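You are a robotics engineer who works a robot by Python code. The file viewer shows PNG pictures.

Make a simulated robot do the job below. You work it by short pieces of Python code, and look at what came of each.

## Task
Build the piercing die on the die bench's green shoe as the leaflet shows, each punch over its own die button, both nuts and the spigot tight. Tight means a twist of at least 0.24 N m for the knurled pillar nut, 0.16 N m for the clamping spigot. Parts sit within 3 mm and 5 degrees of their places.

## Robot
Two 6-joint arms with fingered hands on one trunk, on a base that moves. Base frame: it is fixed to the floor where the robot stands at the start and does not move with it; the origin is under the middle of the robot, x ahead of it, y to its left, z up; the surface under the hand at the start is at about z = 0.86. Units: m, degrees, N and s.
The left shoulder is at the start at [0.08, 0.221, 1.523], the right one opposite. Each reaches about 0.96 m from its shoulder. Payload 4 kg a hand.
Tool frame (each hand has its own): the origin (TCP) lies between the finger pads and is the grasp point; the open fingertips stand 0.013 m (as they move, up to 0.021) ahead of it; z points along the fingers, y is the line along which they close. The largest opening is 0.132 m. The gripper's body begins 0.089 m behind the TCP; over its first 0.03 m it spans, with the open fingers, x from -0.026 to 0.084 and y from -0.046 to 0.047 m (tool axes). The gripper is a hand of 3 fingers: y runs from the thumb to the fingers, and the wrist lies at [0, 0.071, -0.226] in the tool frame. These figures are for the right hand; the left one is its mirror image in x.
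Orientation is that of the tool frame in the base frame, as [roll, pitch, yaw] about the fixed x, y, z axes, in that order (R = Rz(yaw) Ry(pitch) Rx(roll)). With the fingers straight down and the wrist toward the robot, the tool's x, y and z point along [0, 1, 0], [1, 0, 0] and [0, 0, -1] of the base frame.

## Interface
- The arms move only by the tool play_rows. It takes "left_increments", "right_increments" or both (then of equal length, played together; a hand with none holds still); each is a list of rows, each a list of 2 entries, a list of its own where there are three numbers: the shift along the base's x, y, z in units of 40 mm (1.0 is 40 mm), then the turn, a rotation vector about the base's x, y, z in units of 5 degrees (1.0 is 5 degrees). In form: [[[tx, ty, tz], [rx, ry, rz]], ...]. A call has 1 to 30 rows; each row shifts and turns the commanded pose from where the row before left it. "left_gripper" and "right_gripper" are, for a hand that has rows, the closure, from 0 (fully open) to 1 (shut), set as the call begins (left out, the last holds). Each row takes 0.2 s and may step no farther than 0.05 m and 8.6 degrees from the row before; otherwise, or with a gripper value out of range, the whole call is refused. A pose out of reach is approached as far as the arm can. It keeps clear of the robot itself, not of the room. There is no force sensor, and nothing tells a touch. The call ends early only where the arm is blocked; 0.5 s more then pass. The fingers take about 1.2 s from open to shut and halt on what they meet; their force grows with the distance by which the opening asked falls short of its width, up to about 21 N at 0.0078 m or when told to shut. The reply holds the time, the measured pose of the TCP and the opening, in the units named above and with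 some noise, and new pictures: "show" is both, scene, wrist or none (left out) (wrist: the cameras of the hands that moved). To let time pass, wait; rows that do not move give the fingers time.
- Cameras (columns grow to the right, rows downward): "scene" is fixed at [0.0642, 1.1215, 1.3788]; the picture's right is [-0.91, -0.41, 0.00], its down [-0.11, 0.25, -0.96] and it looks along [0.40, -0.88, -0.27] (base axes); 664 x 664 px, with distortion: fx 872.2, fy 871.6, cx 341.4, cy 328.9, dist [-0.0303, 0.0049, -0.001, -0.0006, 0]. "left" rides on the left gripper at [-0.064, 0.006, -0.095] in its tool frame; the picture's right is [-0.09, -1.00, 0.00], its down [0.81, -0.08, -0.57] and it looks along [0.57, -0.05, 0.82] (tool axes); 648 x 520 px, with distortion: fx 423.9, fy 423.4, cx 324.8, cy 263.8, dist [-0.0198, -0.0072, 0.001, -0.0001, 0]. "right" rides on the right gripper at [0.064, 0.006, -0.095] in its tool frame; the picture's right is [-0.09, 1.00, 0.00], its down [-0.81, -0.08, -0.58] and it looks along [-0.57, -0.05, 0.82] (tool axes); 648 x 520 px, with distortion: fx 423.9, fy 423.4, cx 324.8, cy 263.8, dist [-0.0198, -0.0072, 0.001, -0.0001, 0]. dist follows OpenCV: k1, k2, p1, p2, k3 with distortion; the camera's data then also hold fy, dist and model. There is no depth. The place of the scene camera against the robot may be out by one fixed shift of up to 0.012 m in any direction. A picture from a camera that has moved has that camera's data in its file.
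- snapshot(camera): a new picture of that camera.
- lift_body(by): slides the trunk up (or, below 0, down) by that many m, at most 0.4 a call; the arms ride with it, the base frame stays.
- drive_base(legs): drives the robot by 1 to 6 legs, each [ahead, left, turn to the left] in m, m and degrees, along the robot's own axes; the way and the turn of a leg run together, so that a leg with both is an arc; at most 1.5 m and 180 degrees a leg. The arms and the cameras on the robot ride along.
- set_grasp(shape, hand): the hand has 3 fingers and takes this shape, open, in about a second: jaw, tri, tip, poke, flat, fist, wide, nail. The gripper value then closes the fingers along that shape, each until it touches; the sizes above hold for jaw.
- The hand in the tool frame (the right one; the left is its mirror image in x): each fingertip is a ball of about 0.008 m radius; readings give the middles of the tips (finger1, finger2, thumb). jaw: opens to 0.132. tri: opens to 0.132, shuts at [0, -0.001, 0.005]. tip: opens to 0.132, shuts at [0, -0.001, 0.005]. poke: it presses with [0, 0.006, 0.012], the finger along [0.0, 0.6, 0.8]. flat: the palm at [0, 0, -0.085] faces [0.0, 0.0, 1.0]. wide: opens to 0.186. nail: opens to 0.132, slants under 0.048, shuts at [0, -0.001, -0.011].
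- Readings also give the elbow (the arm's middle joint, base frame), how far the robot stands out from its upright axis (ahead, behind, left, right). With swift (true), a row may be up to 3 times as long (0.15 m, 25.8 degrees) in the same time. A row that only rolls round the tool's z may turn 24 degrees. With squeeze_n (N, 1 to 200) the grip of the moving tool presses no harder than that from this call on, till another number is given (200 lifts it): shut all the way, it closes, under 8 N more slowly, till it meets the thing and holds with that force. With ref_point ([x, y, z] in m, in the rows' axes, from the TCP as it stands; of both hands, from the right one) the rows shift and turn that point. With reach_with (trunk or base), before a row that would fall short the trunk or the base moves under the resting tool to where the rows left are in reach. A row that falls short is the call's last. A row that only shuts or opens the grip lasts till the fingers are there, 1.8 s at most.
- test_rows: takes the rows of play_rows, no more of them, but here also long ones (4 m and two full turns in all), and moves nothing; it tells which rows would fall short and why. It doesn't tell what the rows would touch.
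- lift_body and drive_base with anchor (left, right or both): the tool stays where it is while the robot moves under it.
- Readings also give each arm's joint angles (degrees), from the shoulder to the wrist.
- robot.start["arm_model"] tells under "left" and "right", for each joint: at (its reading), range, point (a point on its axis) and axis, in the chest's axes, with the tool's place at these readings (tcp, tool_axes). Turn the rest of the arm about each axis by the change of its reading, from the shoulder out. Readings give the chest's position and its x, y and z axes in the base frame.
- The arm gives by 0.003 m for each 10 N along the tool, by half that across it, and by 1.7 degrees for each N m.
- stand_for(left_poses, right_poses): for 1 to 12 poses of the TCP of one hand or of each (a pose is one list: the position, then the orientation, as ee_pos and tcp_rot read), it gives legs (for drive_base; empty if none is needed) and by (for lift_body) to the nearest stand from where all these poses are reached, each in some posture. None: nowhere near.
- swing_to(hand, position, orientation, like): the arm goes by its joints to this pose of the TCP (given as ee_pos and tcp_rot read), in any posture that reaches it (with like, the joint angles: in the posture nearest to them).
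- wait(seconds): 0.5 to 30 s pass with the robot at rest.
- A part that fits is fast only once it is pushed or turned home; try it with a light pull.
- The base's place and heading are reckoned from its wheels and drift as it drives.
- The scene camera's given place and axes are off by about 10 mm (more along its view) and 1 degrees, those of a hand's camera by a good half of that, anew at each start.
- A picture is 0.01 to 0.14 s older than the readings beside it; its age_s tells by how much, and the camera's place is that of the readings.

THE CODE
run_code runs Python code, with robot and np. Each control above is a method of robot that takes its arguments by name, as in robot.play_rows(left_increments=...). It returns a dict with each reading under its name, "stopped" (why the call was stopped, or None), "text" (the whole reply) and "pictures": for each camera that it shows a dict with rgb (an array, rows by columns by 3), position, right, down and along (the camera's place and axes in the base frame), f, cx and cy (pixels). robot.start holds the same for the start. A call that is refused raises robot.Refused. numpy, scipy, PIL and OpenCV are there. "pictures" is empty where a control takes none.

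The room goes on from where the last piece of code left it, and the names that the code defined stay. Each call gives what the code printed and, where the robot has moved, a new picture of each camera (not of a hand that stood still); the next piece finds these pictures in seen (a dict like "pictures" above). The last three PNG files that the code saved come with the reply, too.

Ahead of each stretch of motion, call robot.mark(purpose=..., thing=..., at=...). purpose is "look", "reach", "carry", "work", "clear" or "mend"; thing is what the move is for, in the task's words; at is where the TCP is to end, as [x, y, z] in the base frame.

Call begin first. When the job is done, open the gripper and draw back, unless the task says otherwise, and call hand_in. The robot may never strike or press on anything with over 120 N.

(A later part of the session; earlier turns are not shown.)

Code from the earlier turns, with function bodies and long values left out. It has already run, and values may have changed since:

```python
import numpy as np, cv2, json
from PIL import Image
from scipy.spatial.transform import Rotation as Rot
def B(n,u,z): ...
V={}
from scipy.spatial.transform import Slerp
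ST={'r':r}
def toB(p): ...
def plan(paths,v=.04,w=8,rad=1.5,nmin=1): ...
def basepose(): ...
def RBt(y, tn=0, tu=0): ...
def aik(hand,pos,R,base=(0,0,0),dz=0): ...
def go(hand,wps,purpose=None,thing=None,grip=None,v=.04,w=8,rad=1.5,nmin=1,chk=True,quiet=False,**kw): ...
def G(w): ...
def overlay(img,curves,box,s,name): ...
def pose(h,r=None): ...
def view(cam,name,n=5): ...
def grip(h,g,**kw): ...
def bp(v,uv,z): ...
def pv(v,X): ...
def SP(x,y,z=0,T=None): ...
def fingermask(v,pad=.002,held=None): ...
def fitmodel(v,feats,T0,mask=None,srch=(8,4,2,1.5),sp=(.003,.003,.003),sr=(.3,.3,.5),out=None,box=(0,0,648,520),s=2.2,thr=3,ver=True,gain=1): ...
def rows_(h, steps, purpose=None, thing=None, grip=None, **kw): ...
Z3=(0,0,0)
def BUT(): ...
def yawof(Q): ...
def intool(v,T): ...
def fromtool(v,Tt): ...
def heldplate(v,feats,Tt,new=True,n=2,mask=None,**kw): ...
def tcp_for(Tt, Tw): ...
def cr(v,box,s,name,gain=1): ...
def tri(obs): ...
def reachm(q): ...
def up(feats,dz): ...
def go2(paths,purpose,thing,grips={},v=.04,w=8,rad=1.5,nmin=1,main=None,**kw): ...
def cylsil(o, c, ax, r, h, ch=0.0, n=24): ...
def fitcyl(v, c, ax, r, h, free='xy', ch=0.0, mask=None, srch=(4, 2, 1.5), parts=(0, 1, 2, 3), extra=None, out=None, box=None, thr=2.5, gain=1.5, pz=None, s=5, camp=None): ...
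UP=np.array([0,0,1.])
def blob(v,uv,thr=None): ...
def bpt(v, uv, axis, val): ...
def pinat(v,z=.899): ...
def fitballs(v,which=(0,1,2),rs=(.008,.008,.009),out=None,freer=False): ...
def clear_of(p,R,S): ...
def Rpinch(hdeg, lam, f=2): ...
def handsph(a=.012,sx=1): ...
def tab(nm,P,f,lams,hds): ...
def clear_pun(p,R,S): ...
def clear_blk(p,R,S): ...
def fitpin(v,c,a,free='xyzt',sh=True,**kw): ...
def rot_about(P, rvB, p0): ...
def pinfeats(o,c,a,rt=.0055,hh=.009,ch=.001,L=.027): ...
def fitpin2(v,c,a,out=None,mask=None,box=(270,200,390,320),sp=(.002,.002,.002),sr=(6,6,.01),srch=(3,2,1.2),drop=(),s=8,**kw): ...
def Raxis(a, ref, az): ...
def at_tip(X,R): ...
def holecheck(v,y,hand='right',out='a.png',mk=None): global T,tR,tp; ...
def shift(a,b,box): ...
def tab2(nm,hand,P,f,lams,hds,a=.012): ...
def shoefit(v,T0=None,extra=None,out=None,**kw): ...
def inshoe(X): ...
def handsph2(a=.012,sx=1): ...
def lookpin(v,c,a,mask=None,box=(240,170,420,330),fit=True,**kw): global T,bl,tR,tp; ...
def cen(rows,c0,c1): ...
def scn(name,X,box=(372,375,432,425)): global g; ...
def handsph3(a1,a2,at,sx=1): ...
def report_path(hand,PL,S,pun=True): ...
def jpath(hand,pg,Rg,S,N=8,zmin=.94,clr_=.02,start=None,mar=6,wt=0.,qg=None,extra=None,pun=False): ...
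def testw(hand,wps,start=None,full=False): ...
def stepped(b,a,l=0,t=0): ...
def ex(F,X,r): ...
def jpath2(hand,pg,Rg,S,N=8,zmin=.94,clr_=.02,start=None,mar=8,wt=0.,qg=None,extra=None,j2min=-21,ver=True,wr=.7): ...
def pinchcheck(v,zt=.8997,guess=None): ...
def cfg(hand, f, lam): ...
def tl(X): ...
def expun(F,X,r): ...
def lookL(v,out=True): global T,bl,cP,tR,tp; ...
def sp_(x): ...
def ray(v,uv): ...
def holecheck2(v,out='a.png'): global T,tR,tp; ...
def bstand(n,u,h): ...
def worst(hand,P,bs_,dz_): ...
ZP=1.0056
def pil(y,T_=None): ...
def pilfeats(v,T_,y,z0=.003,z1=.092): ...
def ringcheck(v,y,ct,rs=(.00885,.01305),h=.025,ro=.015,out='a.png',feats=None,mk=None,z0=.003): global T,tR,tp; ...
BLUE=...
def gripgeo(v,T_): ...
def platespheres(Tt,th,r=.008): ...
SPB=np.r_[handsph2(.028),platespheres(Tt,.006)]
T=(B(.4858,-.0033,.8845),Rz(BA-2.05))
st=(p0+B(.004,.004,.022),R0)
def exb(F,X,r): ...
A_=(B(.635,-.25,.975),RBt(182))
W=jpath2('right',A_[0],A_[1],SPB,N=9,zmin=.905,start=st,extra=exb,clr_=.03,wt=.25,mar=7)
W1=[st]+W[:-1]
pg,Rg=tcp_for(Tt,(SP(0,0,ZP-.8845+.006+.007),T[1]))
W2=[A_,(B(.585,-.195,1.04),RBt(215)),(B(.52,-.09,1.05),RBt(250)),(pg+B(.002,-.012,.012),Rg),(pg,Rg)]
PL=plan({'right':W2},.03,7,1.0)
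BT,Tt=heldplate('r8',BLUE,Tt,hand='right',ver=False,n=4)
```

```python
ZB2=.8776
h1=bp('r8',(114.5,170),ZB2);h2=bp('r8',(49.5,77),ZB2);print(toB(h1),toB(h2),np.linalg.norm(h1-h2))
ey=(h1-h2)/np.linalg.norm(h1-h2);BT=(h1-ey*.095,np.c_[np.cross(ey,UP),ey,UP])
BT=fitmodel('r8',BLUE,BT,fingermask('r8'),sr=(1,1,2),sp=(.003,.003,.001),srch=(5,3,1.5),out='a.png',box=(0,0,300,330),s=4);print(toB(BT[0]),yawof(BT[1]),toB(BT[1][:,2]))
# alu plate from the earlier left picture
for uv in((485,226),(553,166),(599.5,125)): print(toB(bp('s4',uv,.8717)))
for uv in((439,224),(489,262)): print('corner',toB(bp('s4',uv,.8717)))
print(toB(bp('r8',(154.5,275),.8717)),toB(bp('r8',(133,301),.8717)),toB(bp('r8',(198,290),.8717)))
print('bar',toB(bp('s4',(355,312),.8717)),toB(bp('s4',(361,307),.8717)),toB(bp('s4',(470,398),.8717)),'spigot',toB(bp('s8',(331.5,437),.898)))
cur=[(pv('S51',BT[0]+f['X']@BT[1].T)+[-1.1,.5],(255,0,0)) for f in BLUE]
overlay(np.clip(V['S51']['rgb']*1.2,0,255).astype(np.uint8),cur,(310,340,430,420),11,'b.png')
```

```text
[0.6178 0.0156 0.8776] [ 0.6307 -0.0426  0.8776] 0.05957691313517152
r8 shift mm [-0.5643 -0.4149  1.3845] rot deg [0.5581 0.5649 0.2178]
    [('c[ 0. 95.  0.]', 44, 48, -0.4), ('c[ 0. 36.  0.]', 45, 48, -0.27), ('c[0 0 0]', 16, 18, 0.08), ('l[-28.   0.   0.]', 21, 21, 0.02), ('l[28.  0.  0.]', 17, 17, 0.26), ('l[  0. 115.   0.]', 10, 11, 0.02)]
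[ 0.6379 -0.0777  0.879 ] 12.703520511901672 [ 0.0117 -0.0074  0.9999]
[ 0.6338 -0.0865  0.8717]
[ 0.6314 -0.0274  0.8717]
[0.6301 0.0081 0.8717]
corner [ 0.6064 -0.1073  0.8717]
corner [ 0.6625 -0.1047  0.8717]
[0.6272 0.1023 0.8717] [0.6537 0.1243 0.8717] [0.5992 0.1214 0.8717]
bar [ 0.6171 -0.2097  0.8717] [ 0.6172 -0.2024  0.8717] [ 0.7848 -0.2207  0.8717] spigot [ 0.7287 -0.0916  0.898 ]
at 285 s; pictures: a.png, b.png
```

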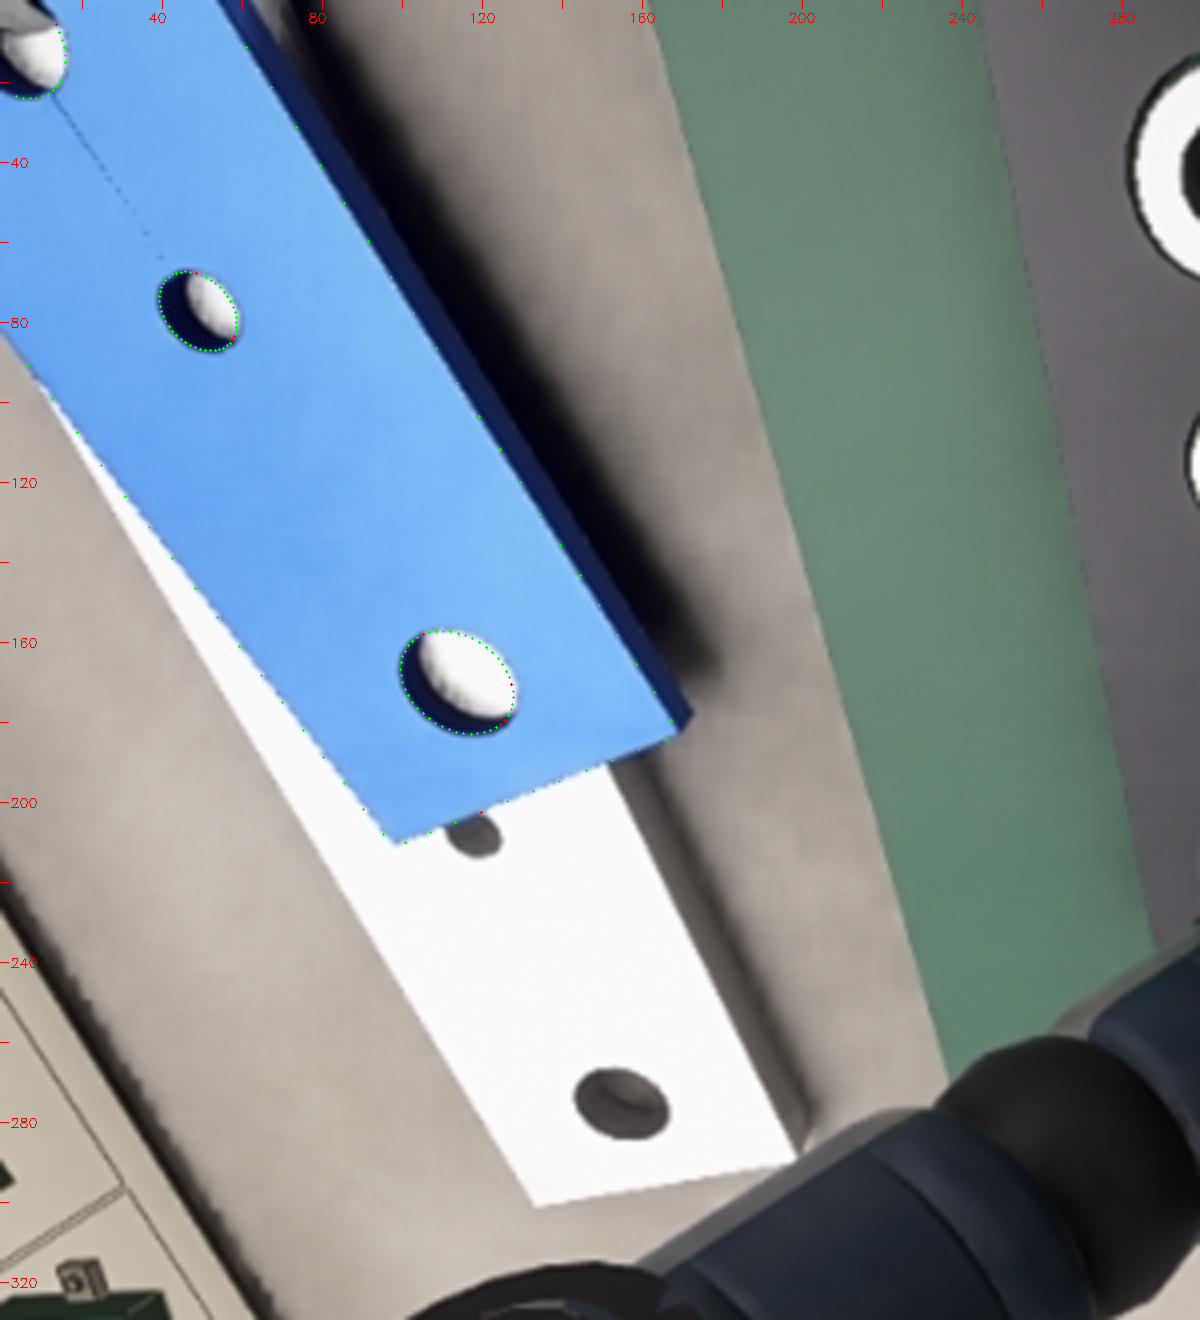

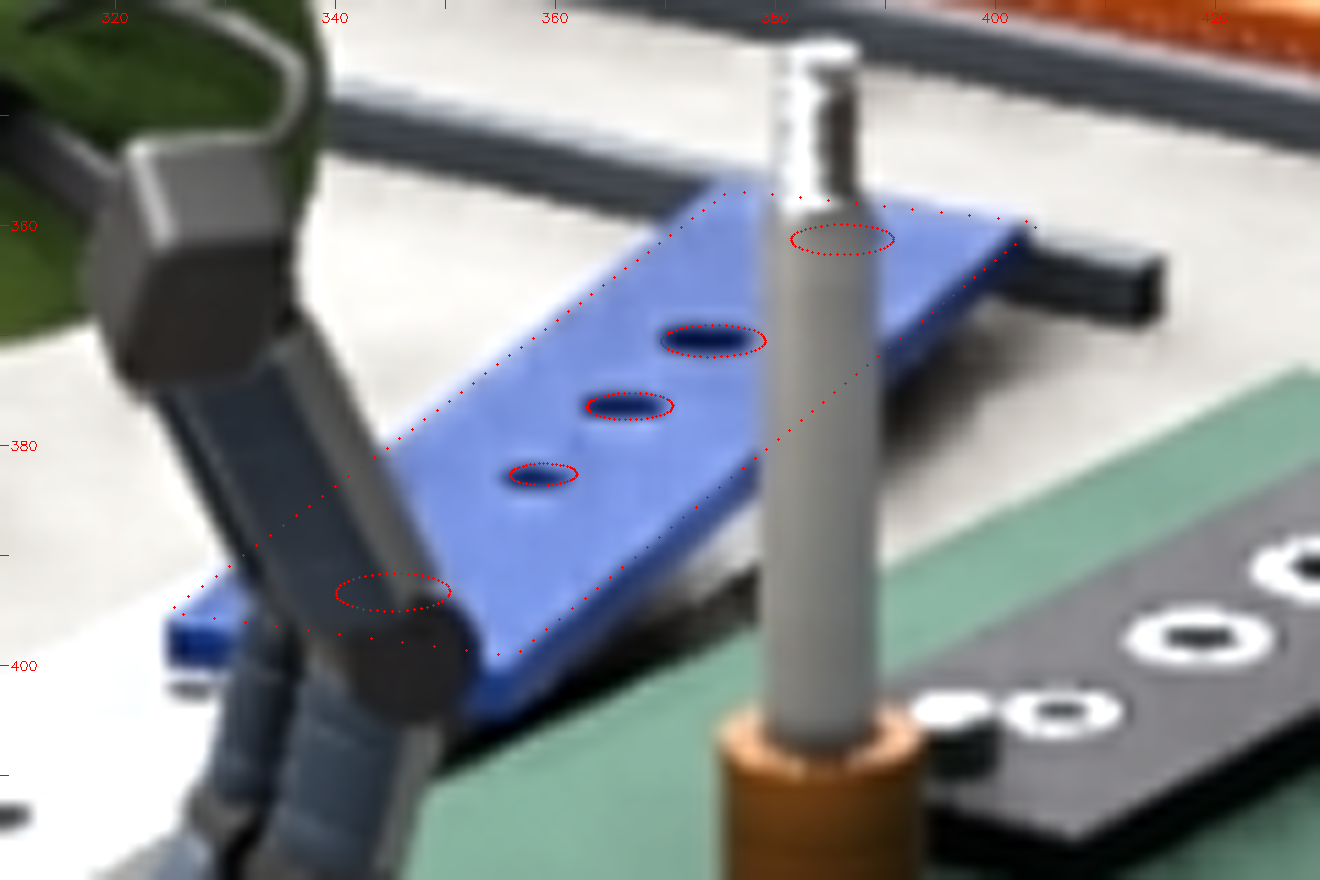

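```python
Rb=RBt(272.3,1.2);tg=B(.6358,-.078,.8785+.02)
p0,R0=pose('right')
W=[(p0+B(.07,-.03,-.004),Rb),(tg+B(-.012,.004,.04),Rb),(tg,Rb)]
Sb=handsph2(.043);PL=plan({'right':W},.035,8,1.2);report_path('right',PL,Sb,False)
X=toB(tg-UP*.02+Sb[:,:3]@Rb.T);print('spigot',(np.hypot(np.maximum(np.hypot(X[:,0]-.729,X[:,1]+.0916)-.012,0),np.maximum(X[:,2]-.898,0))-Sb[:,3]).min())
go('right',W,'mend','blue stripper plate (lying on the alu plate)',grip=G(.069),v=.035,rad=1.2)
view('right','r9',4);BT=fitmodel('r9',BLUE,BT,fingermask('r9'),sr=(1,1,2),out='a.png');Tt=intool('r9',BT);print(toB(BT[0]),yawof(BT[1]),Tt[0]*1000);gripgeo('r9',BT)
```

```text
right 9 margins [31, 29, 25, 22, 20, 19, 18, 17, 18, 18] end [ -10.   14.    0.   72.  -17.  -48. -154.]
pil [82, 70, 52, 42, 36, 39, 49, 63, 71, 75]
zmin [1.02, 1.02, 1.018, 1.009, 0.992, 0.968, 0.944, 0.917, 0.895, 0.884]
max joint step [4. 2. 0. 7. 2. 5. 4.] j6 [-83. -81. -78. -74. -70. -65. -60. -55. -50. -48.]
spigot 0.013731958866886376
right B [ 0.637  -0.0786  0.8974] byaw 272.18 z [ 0.0217 -0.0001 -0.9998] w 0.0681 [-9.9, 14.3, 0.0, 71.0, -17.6, -46.9, -153.0]
t 287.5 stopped None base [-0.0115, -0.0526, -1.1] chest z 1.5423
  err mm [ 1.2418 -0.5853 -1.1067] deg [-0.0131 -0.043  -0.1189]
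r9 shift mm [ 0.2392  0.1842 -1.4227] rot deg [-0.2349 -0.1274 -0.1704]
    [('c[ 0. 95.  0.]', 42, 48, -0.34), ('c[ 0. 36.  0.]', 43, 48, -0.72), ('c[0 0 0]', 38, 48, -0.57), ('c[  0. -36.   0.]', 31, 48, -0.05), ('l[-28.   0.   0.]', 32, 34, 0.36), ('l[28.  0.  0.]', 34, 37, 0.07), ('l[  0. 115.   0.]', 11, 11, 0.14)]
[ 0.6381 -0.0775  0.8776] 12.53218064513617 [-1.1061 -0.6533 19.8497]
ball 0 [12.  42.2  5.2] r 8.0
ball 1 [-12.   42.5   6.8] r 8.0
ball 2 [  0.  -44.1   5.2] r 9.0
r9 balls in plate frame [[-44.9, -5.1, 13.4], [-40.8, 18.6, 11.7], [42.1, -8.7, 15.9]]
at 287 s; pictures: scene, right, a.png
```

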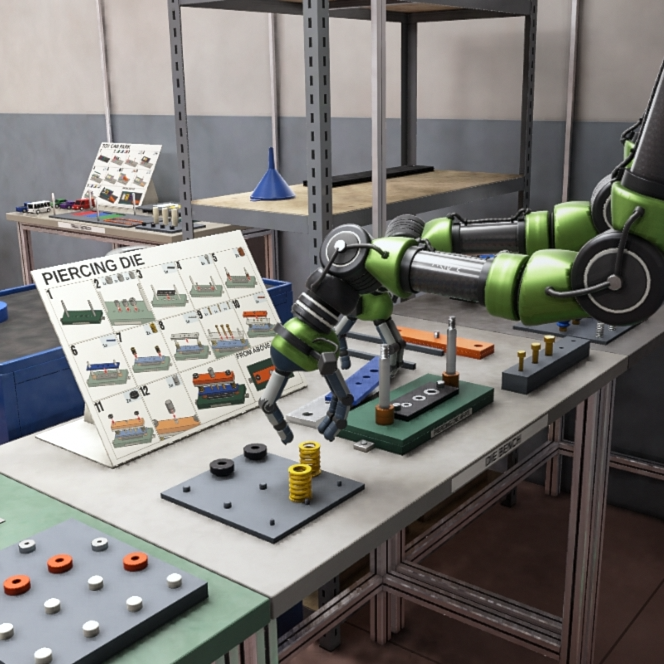

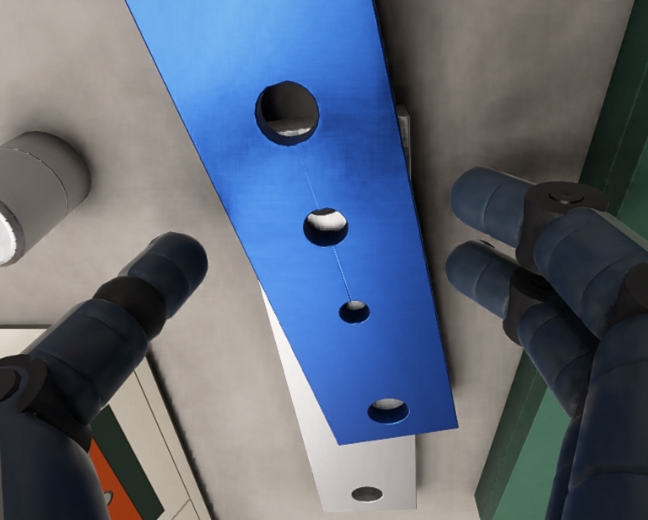

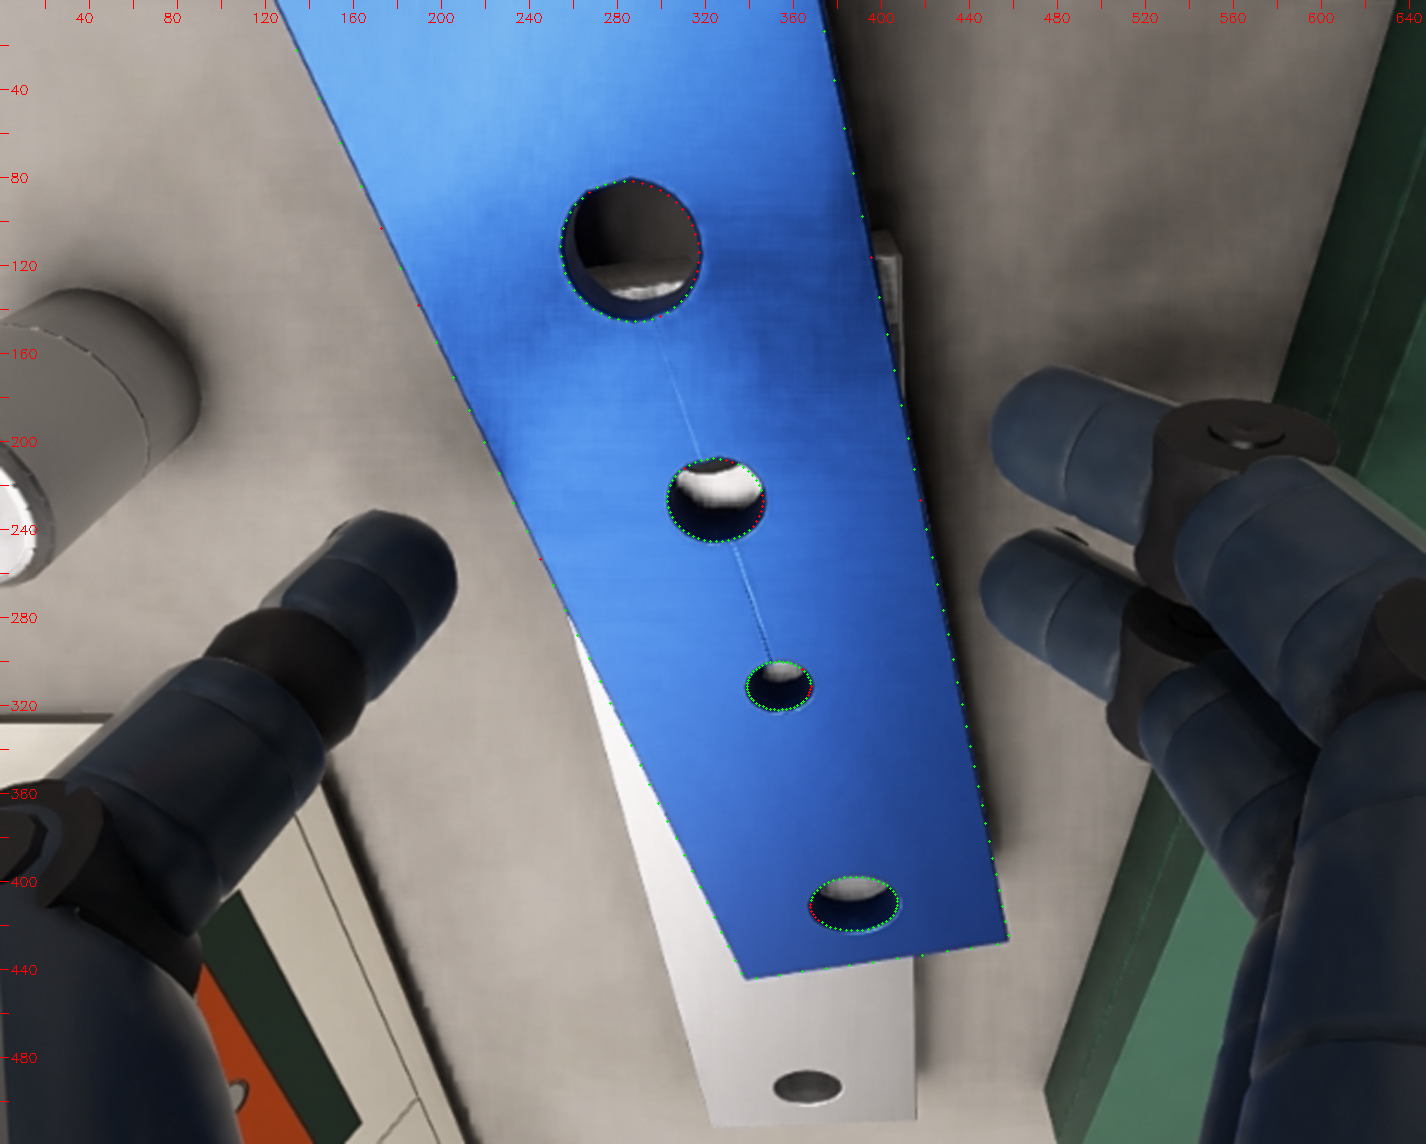

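```python
def rectify(v,T_,x0,x1,y0,y1,s=14000):
    xs=np.arange(x0,x1,1/s);ys=np.arange(y1,y0,-1/s);Xg,Yg=np.meshgrid(xs,ys);P=np.c_[Xg.ravel(),Yg.ravel(),0*Xg.ravel()]
    uv=pv(v,T_[0]+P@T_[1].T).reshape(len(ys),len(xs),2).astype(np.float32)
    return cv2.remap(V[v]['rgb'].astype(np.float32),uv[...,0],uv[...,1],cv2.INTER_CUBIC)
ims=[]
for v in('r2','r6','r7','r9'):
    Tv=BT if v=='r9' else fitmodel(v,BLUE,fromtool(v,(np.array([0,0,.018 if v=='r2' else .0133]),np.array([[0,-1,0],[-1,0,0],[0,0,-1.]]))),fingermask(v),sr=(1,1,1),ver=False)
    im=rectify(v,Tv,-.013,.013,-.049,.012);ims.append(im/np.percentile(im,90)*210)
Image.fromarray(np.clip(np.hstack(ims),0,255).astype(np.uint8)).save('a.png')
```

```text
at 287 s; pictures: a.png
```

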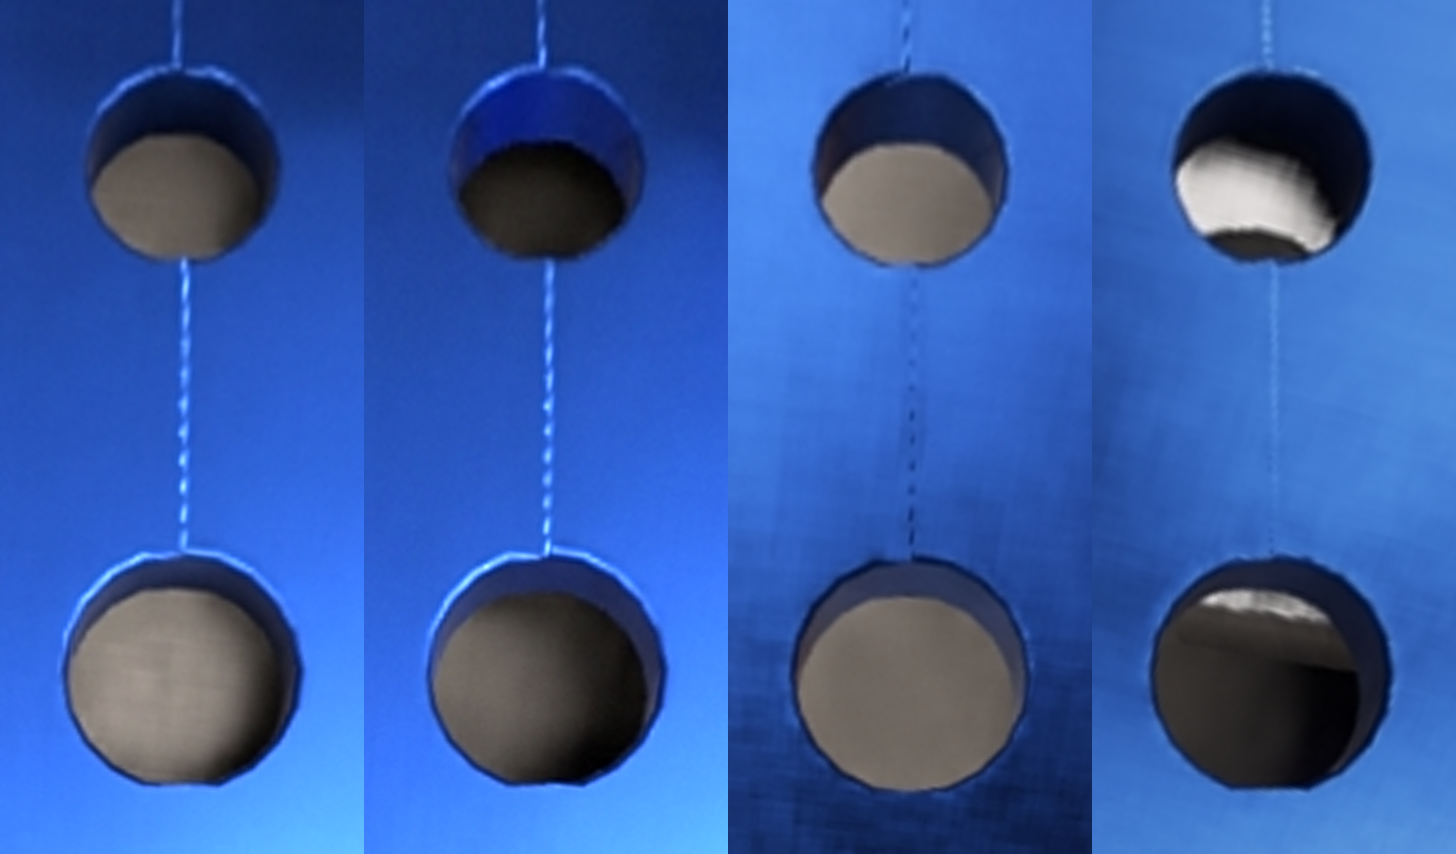

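```python
ims=[]
for v in('r3','r4','r5','r6','r9'):
    Tv=BT if v=='r9' else fitmodel(v,BLUE,fromtool(v,(np.array([0,0,.0115]),np.array([[0,-1,0],[-1,0,0],[0,0,-1.]]))),fingermask(v),sr=(1,1,1),ver=False)
    o=[]
    for y0,y1 in((-.026,-.021),(-.02,-.015),(-.014,-.008),(.008,.014),(.015,.021),(.022,.029)):
        im=rectify(v,Tv,-.002,.002,y0,y1,20000)[:,:,:2].mean(2);pr=im.mean(0);pr=pr-np.linspace(pr[:10].mean(),pr[-10:].mean(),len(pr));k=np.argmax(abs(pr));w=np.maximum(pr*np.sign(pr[k])-abs(pr[k])*.5,0)
        o.append((round(float((w*np.arange(len(w))).sum()/w.sum()/20-2),2),round(float(pr[k]))))
    print(v,o)
    if v in('r4','r6','r9'):
        im=np.vstack([rectify(v,Tv,-.011,.011,y-h,y+h,20000) for y,h in((.036,.007),(0,.008),(-.036,.010))]);ims.append(im/np.percentile(im,90)*210)
Image.fromarray(np.clip(np.hstack(ims),0,255).astype(np.uint8)).save('a.png')
```

```text
r3 [(0.03, 29), (0.16, 27), (0.15, 33), (-0.41, 23), (-0.38, 6), (-0.45, 1)]
r4 [(0.03, 36), (0.15, 27), (0.16, 41), (-0.39, 29), (-0.42, 6), (-0.51, 2)]
r5 [(0.04, 25), (0.15, 29), (0.15, 32), (-0.44, 21), (-0.41, 6), (-0.42, 1)]
r6 [(0.06, 28), (0.18, 29), (0.18, 32), (-0.37, 24), (-0.36, 6), (-0.49, 2)]
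r9 [(0.06, 4), (0.0, 12), (0.0, 17), (-0.56, 28), (-0.6, 35), (-0.13, -22)]
at 287 s; pictures: a.png
```

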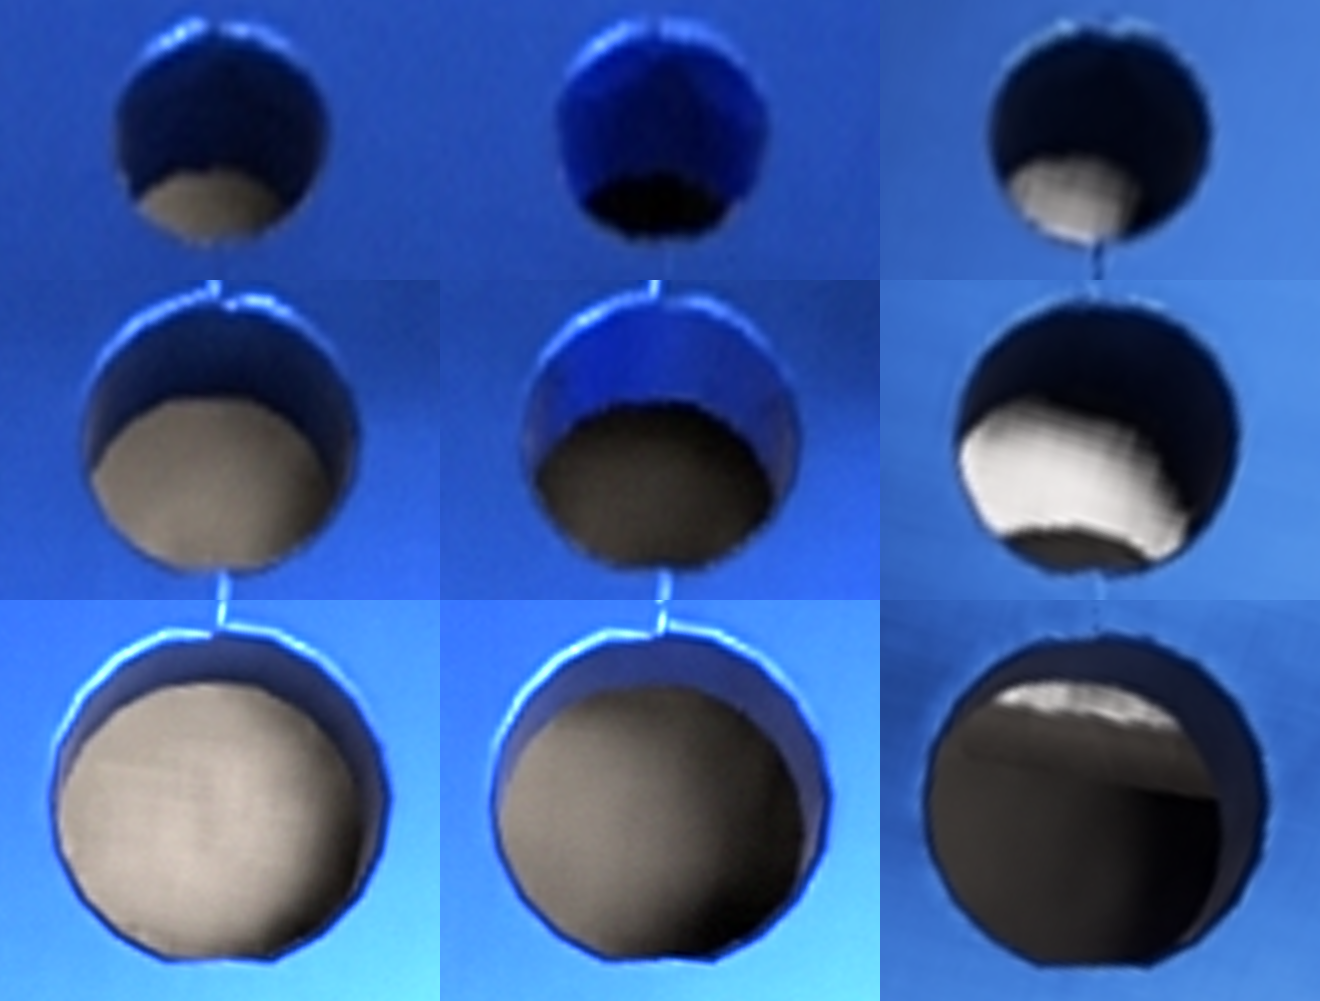

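```python
ZA=BT[0][2]-.006
cs=[bp('r9',uv,ZA) for uv in((322.5,511),(416,508),(408.5,115.5))];hA=bp('r9',(366.5,493.5),ZA)
print([toB(c) for c in cs],toB(hA))
ey=cs[1]-cs[2];print(np.linalg.norm(ey));ey/=np.linalg.norm(ey);AT=(hA-ey*.095,np.c_[np.cross(ey,UP),ey,UP]);print(toB(AT[0]),yawof(AT[1]),AT[1].T@(cs[2]-AT[0])*1000,AT[1].T@(BT[0]-AT[0])*1000)
print(np.round(aik('right',BT[0],RBt(282,-1.8),*basepose())))
```

```text
[array([0.6542, 0.1204, 0.8716]), array([0.5991, 0.1177, 0.8716]), array([ 0.6124, -0.1087,  0.8716])] [0.6277 0.1    0.8716]
0.22678631673357383
[0.6333 0.0052 0.8716] 3.367640046352866 [ -27.5326 -112.4321    0.    ] [ -0.0816 -82.7493   6.    ]
[  -8.   17.    0.   66.   -6.  -45. -169.]
at 287 s; pictures: none, as the robot has not moved
```

```python
Rb=RBt(281,-1.8,-.3);tg=BT[0]+BT[1]@[0,.0004,0]+UP*.0014-Rb@np.array([0,-.0003,0])
go('right',[(tg+UP*.009,Rb),(tg,Rb)],'mend','blue stripper plate (lying on the alu plate)',v=.006,w=4,rad=.8)
view('right','r10',4);BT=fitmodel('r10',BLUE,BT,fingermask('r10'),sr=(.5,.5,1));Tt=intool('r10',BT);print(toB(BT[0]),yawof(BT[1]),Tt[0]*1000);gripgeo('r10',BT)
```

```text
right B [ 0.6393 -0.0753  0.8778] byaw 281.02 z [-0.0313 -0.0013 -0.9995] w 0.0681 [-8.3, 17.0, 0.0, 64.5, -7.8, -43.7, -167.1]
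t 289.0 stopped None base [-0.0115, -0.0526, -1.1] chest z 1.5423
  err mm [ 1.6288  1.8129 -1.2133] deg [ 0.2171 -0.0562  0.013 ]
r10 shift mm [0.6874 1.1747 1.3437] rot deg [-0.2355 -0.2117 -0.0928]
    [('c[ 0. 95.  0.]', 39, 48, -0.16), ('c[ 0. 36.  0.]', 39, 48, -0.34), ('c[0 0 0]', 34, 48, -0.45), ('c[  0. -36.   0.]', 42, 48, -0.5), ('l[-28.   0.   0.]', 27, 34, 0.18), ('l[28.  0.  0.]', 25, 36, 0.21), ('l[  0. 115.   0.]', 11, 11, -0.08)]
[ 0.6385 -0.0762  0.8789] 12.438573661681895 [ 0.6776  1.0034 -1.1192]
ball 0 [12.  41.9  5.5] r 8.0
ball 1 [-12.   42.7   7.2] r 8.0
ball 2 [  0.  -44.1   5.6] r 9.0
r10 balls in plate frame [[-41.3, -10.3, -5.5], [-41.6, 13.7, -7.1], [44.9, -0.4, -7.9]]
at 289 s; pictures: scene, right
```

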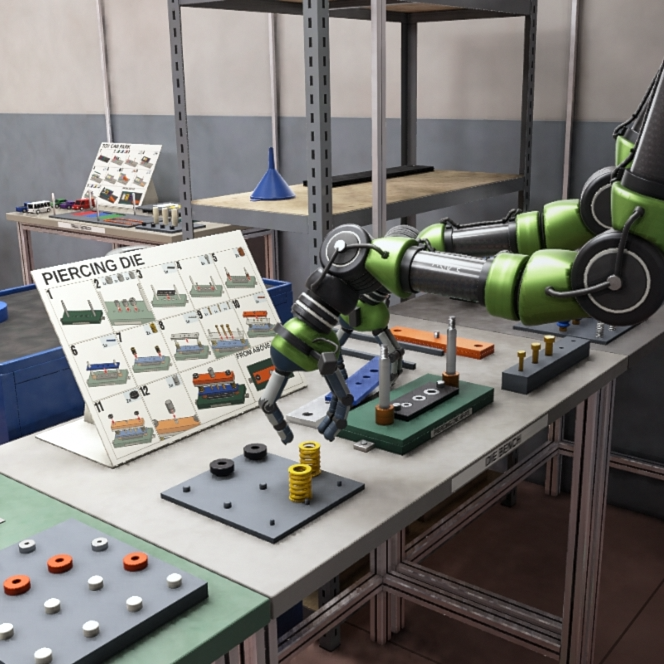

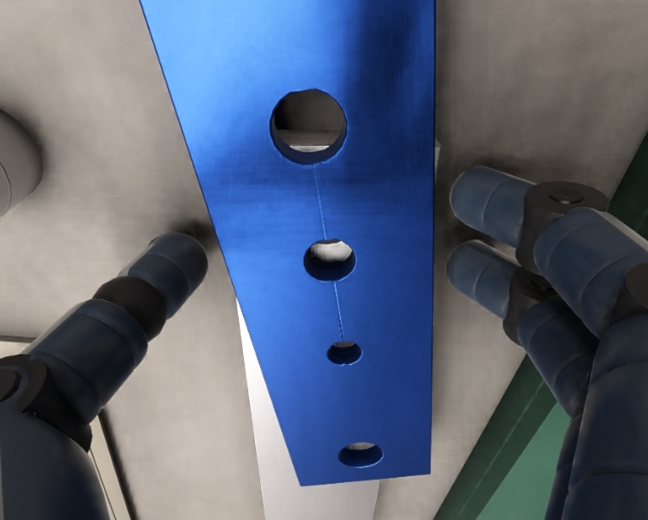

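```python
tp,tR=V['r10']['tt'];d=toB(tR@np.array([.0003,.0013,0]))+[0,0,.0029]
rows_('right',[(d*.6,Z3),(d*.4,Z3)],'mend','blue stripper plate (lying on the alu plate)')
grip('right',1,squeeze_n=9)
BT,Tt=heldplate('r11',BLUE,(Tt[0]+[0,-.001,.003],Tt[1]),hand='right',ver=False);gripgeo('r11',BT)
```

```text
cmd [-1.2181 -0.543   2.9389] moved [-0.7932  2.5886  2.4   ] now [637.7002 -76.5201 880.3   ] w 0.0681 t 289.9 None
w 0.0518 [[0.0124, 0.0341, 0.0054], [-0.0125, 0.0351, 0.0054], [0.0006, -0.0338, 0.0037]] None 291.2
in tool [0.5172 0.0717 1.7266] normal tool [-0.2315  1.4505] lean B [ 0.3624 -0.0448] B [638.1042 -77.4104 878.2186] yaw 12.43
ball 0 [12.  34.1  5.5] r 8.0
ball 1 [-12.   36.1   4.8] r 8.0
ball 2 [  0.  -36.1   2.3] r 9.0
r11 balls in plate frame [[-34.4, -10.6, -3.0], [-35.8, 13.4, -2.1], [36.1, -0.4, -1.4]]
at 291 s; pictures: scene, right
```

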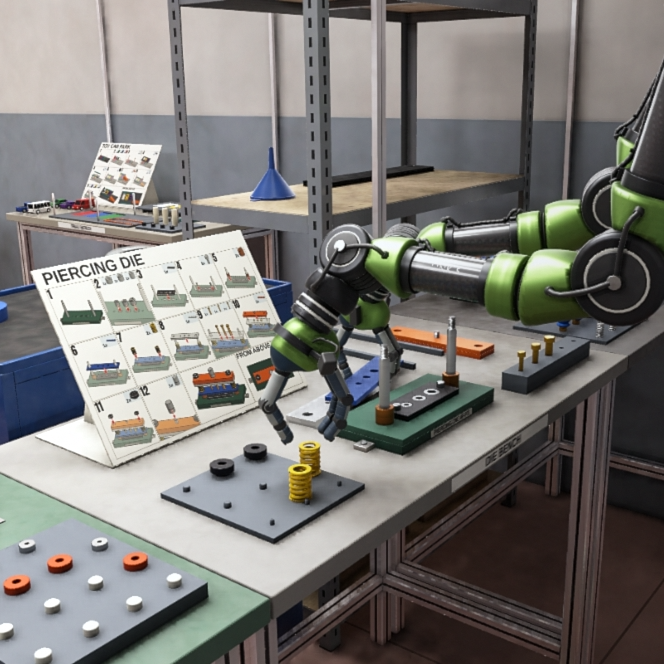

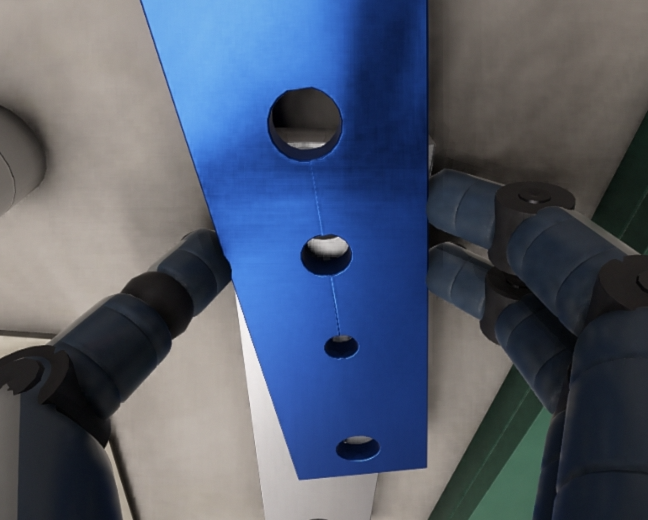

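```python
rows_('right',[(Z3,Z3),(Z3,Z3),((0,0,.0015),Z3),((0,0,.0025),Z3),((0,0,.004),Z3),((0,0,.005),Z3),((0,0,.003),Z3)],'carry','blue stripper plate',grip=1,squeeze_n=200)
BT,Tt=heldplate('r12',BLUE,Tt,hand='right',ver=False,srch=(12,6,3,1.5),n=4);print(ST['r']['right_fingertips']);view('scene','S52',8);cr('S52',(270,310,450,430),7.5,'a.png',1.2)
```

```text
cmd [ 0.  0. 16.] moved [-0.5143 -1.3474 16.6   ] now [637.1105 -77.9871 897.    ] w 0.0507 t 293.1 None
in tool [0.5946 0.1255 2.2191] normal tool [0.0334 1.8131] lean B [ 0.1124 -0.3958] B [637.6636 -77.1155 893.9609] yaw 12.26
[[0.0125, 0.0338, 0.0053], [-0.0116, 0.0338, 0.0054], [0.0, -0.0338, 0.0041]]
at 293 s; pictures: scene, right, a.png
```

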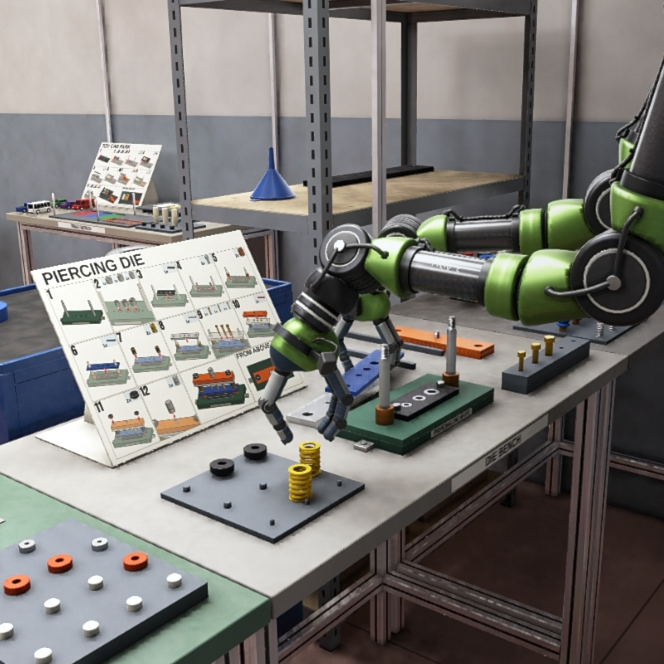

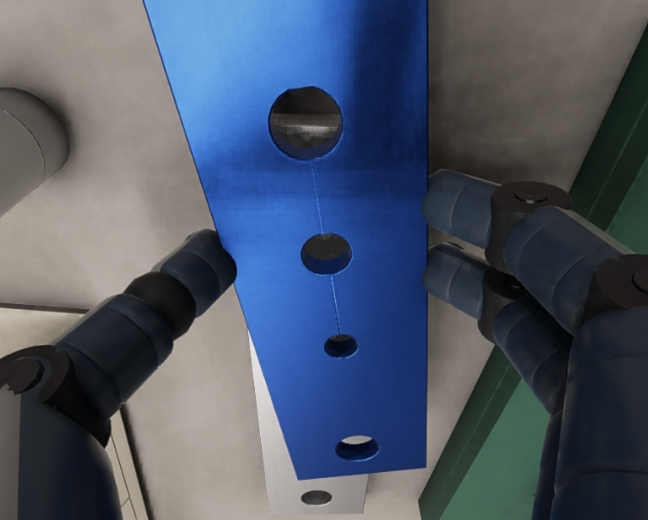

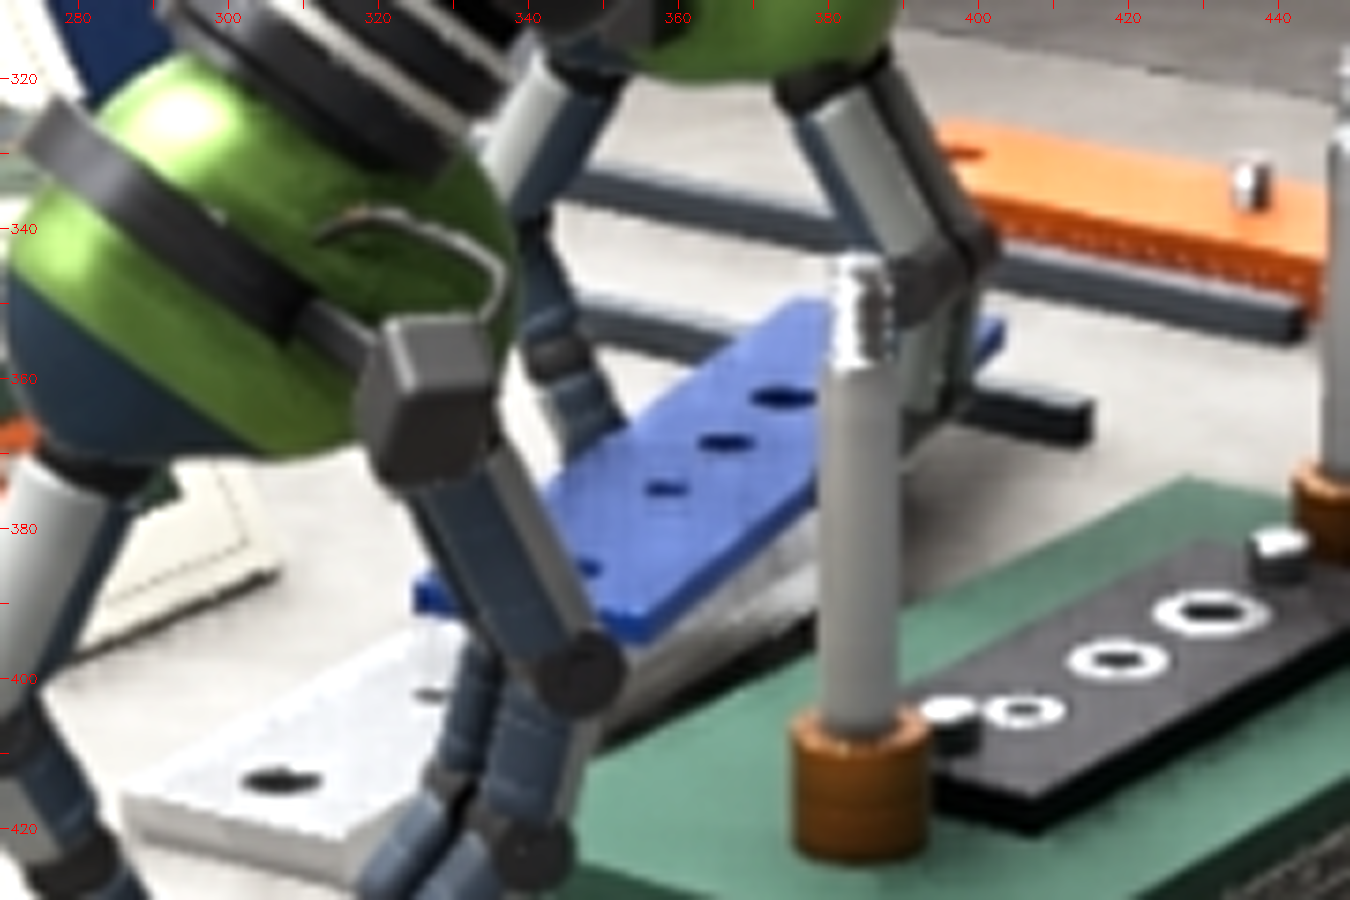

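```python
SPB=np.r_[handsph2(.034),platespheres(Tt,.006)]
pg,Rg=tcp_for(Tt,(SP(0,0,ZP-.8845+.006+.007),T[1]));p0,R0=pose('right');sl=Slerp([0,1],Rot.from_matrix([R0,Rg]))
W2=[(B(.615,-.055,.985),sl(.5).as_matrix()),(B(.565,-.02,1.036),sl(.9).as_matrix()),(pg+B(.022,-.003,.014),Rg),(pg,Rg)]
PL=plan({'right':W2},.025,6,1.2);report_path('right',PL,SPB,False)
if min(clear_of(p,R,SPB)[0] for p,R in PL['right'])>.008:
    go('right',W2,'carry','blue stripper plate',v=.025,w=6,rad=1.2)
    BT,Tt=heldplate('r13',BLUE,Tt,hand='right',ver=False,n=4,out='a.png')
    view('scene','S53',14);cr('S53',(360,290,480,370),11,'b.png',1.2)
```

```text
right 12 margins [4, 5, 8, 11, 13, 16, 19, 22, 25, 27, 30, 32, 33] end [ -29.    3.    0.  108.  -26.  -82. -139.]
pil [85, 83, 78, 73, 68, 66, 63, 49, 36, 22, 13, 8, 10]
zmin [0.882, 0.892, 0.913, 0.936, 0.959, 0.978, 0.995, 1.009, 1.018, 1.021, 1.017, 1.011, 1.006]
max joint step [3. 2. 0. 5. 2. 5. 3.] j6 [-48. -50. -55. -59. -64. -68. -72. -76. -79. -81. -82. -82. -82.]
right B [ 0.4867 -0.0024  1.0227] byaw 267.00 z [-0.0274 -0.0056 -0.9996] w 0.0506 [-29.0, 2.7, 0.0, 107.3, -26.1, -81.2, -138.9]
t 295.9 stopped None base [-0.0115, -0.0526, -1.1] chest z 1.5415
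  err mm [0.6496 0.283  1.9124] deg [-0.4265 -0.1519  0.2948]
in tool [0.5236 0.06   2.876 ] normal tool [0.2818 1.5375] lean B [0.0187 0.1191] B [ 486.5131   -2.9691 1019.8565] yaw -1.89
at 296 s; pictures: scene, right, a.png, b.png
```

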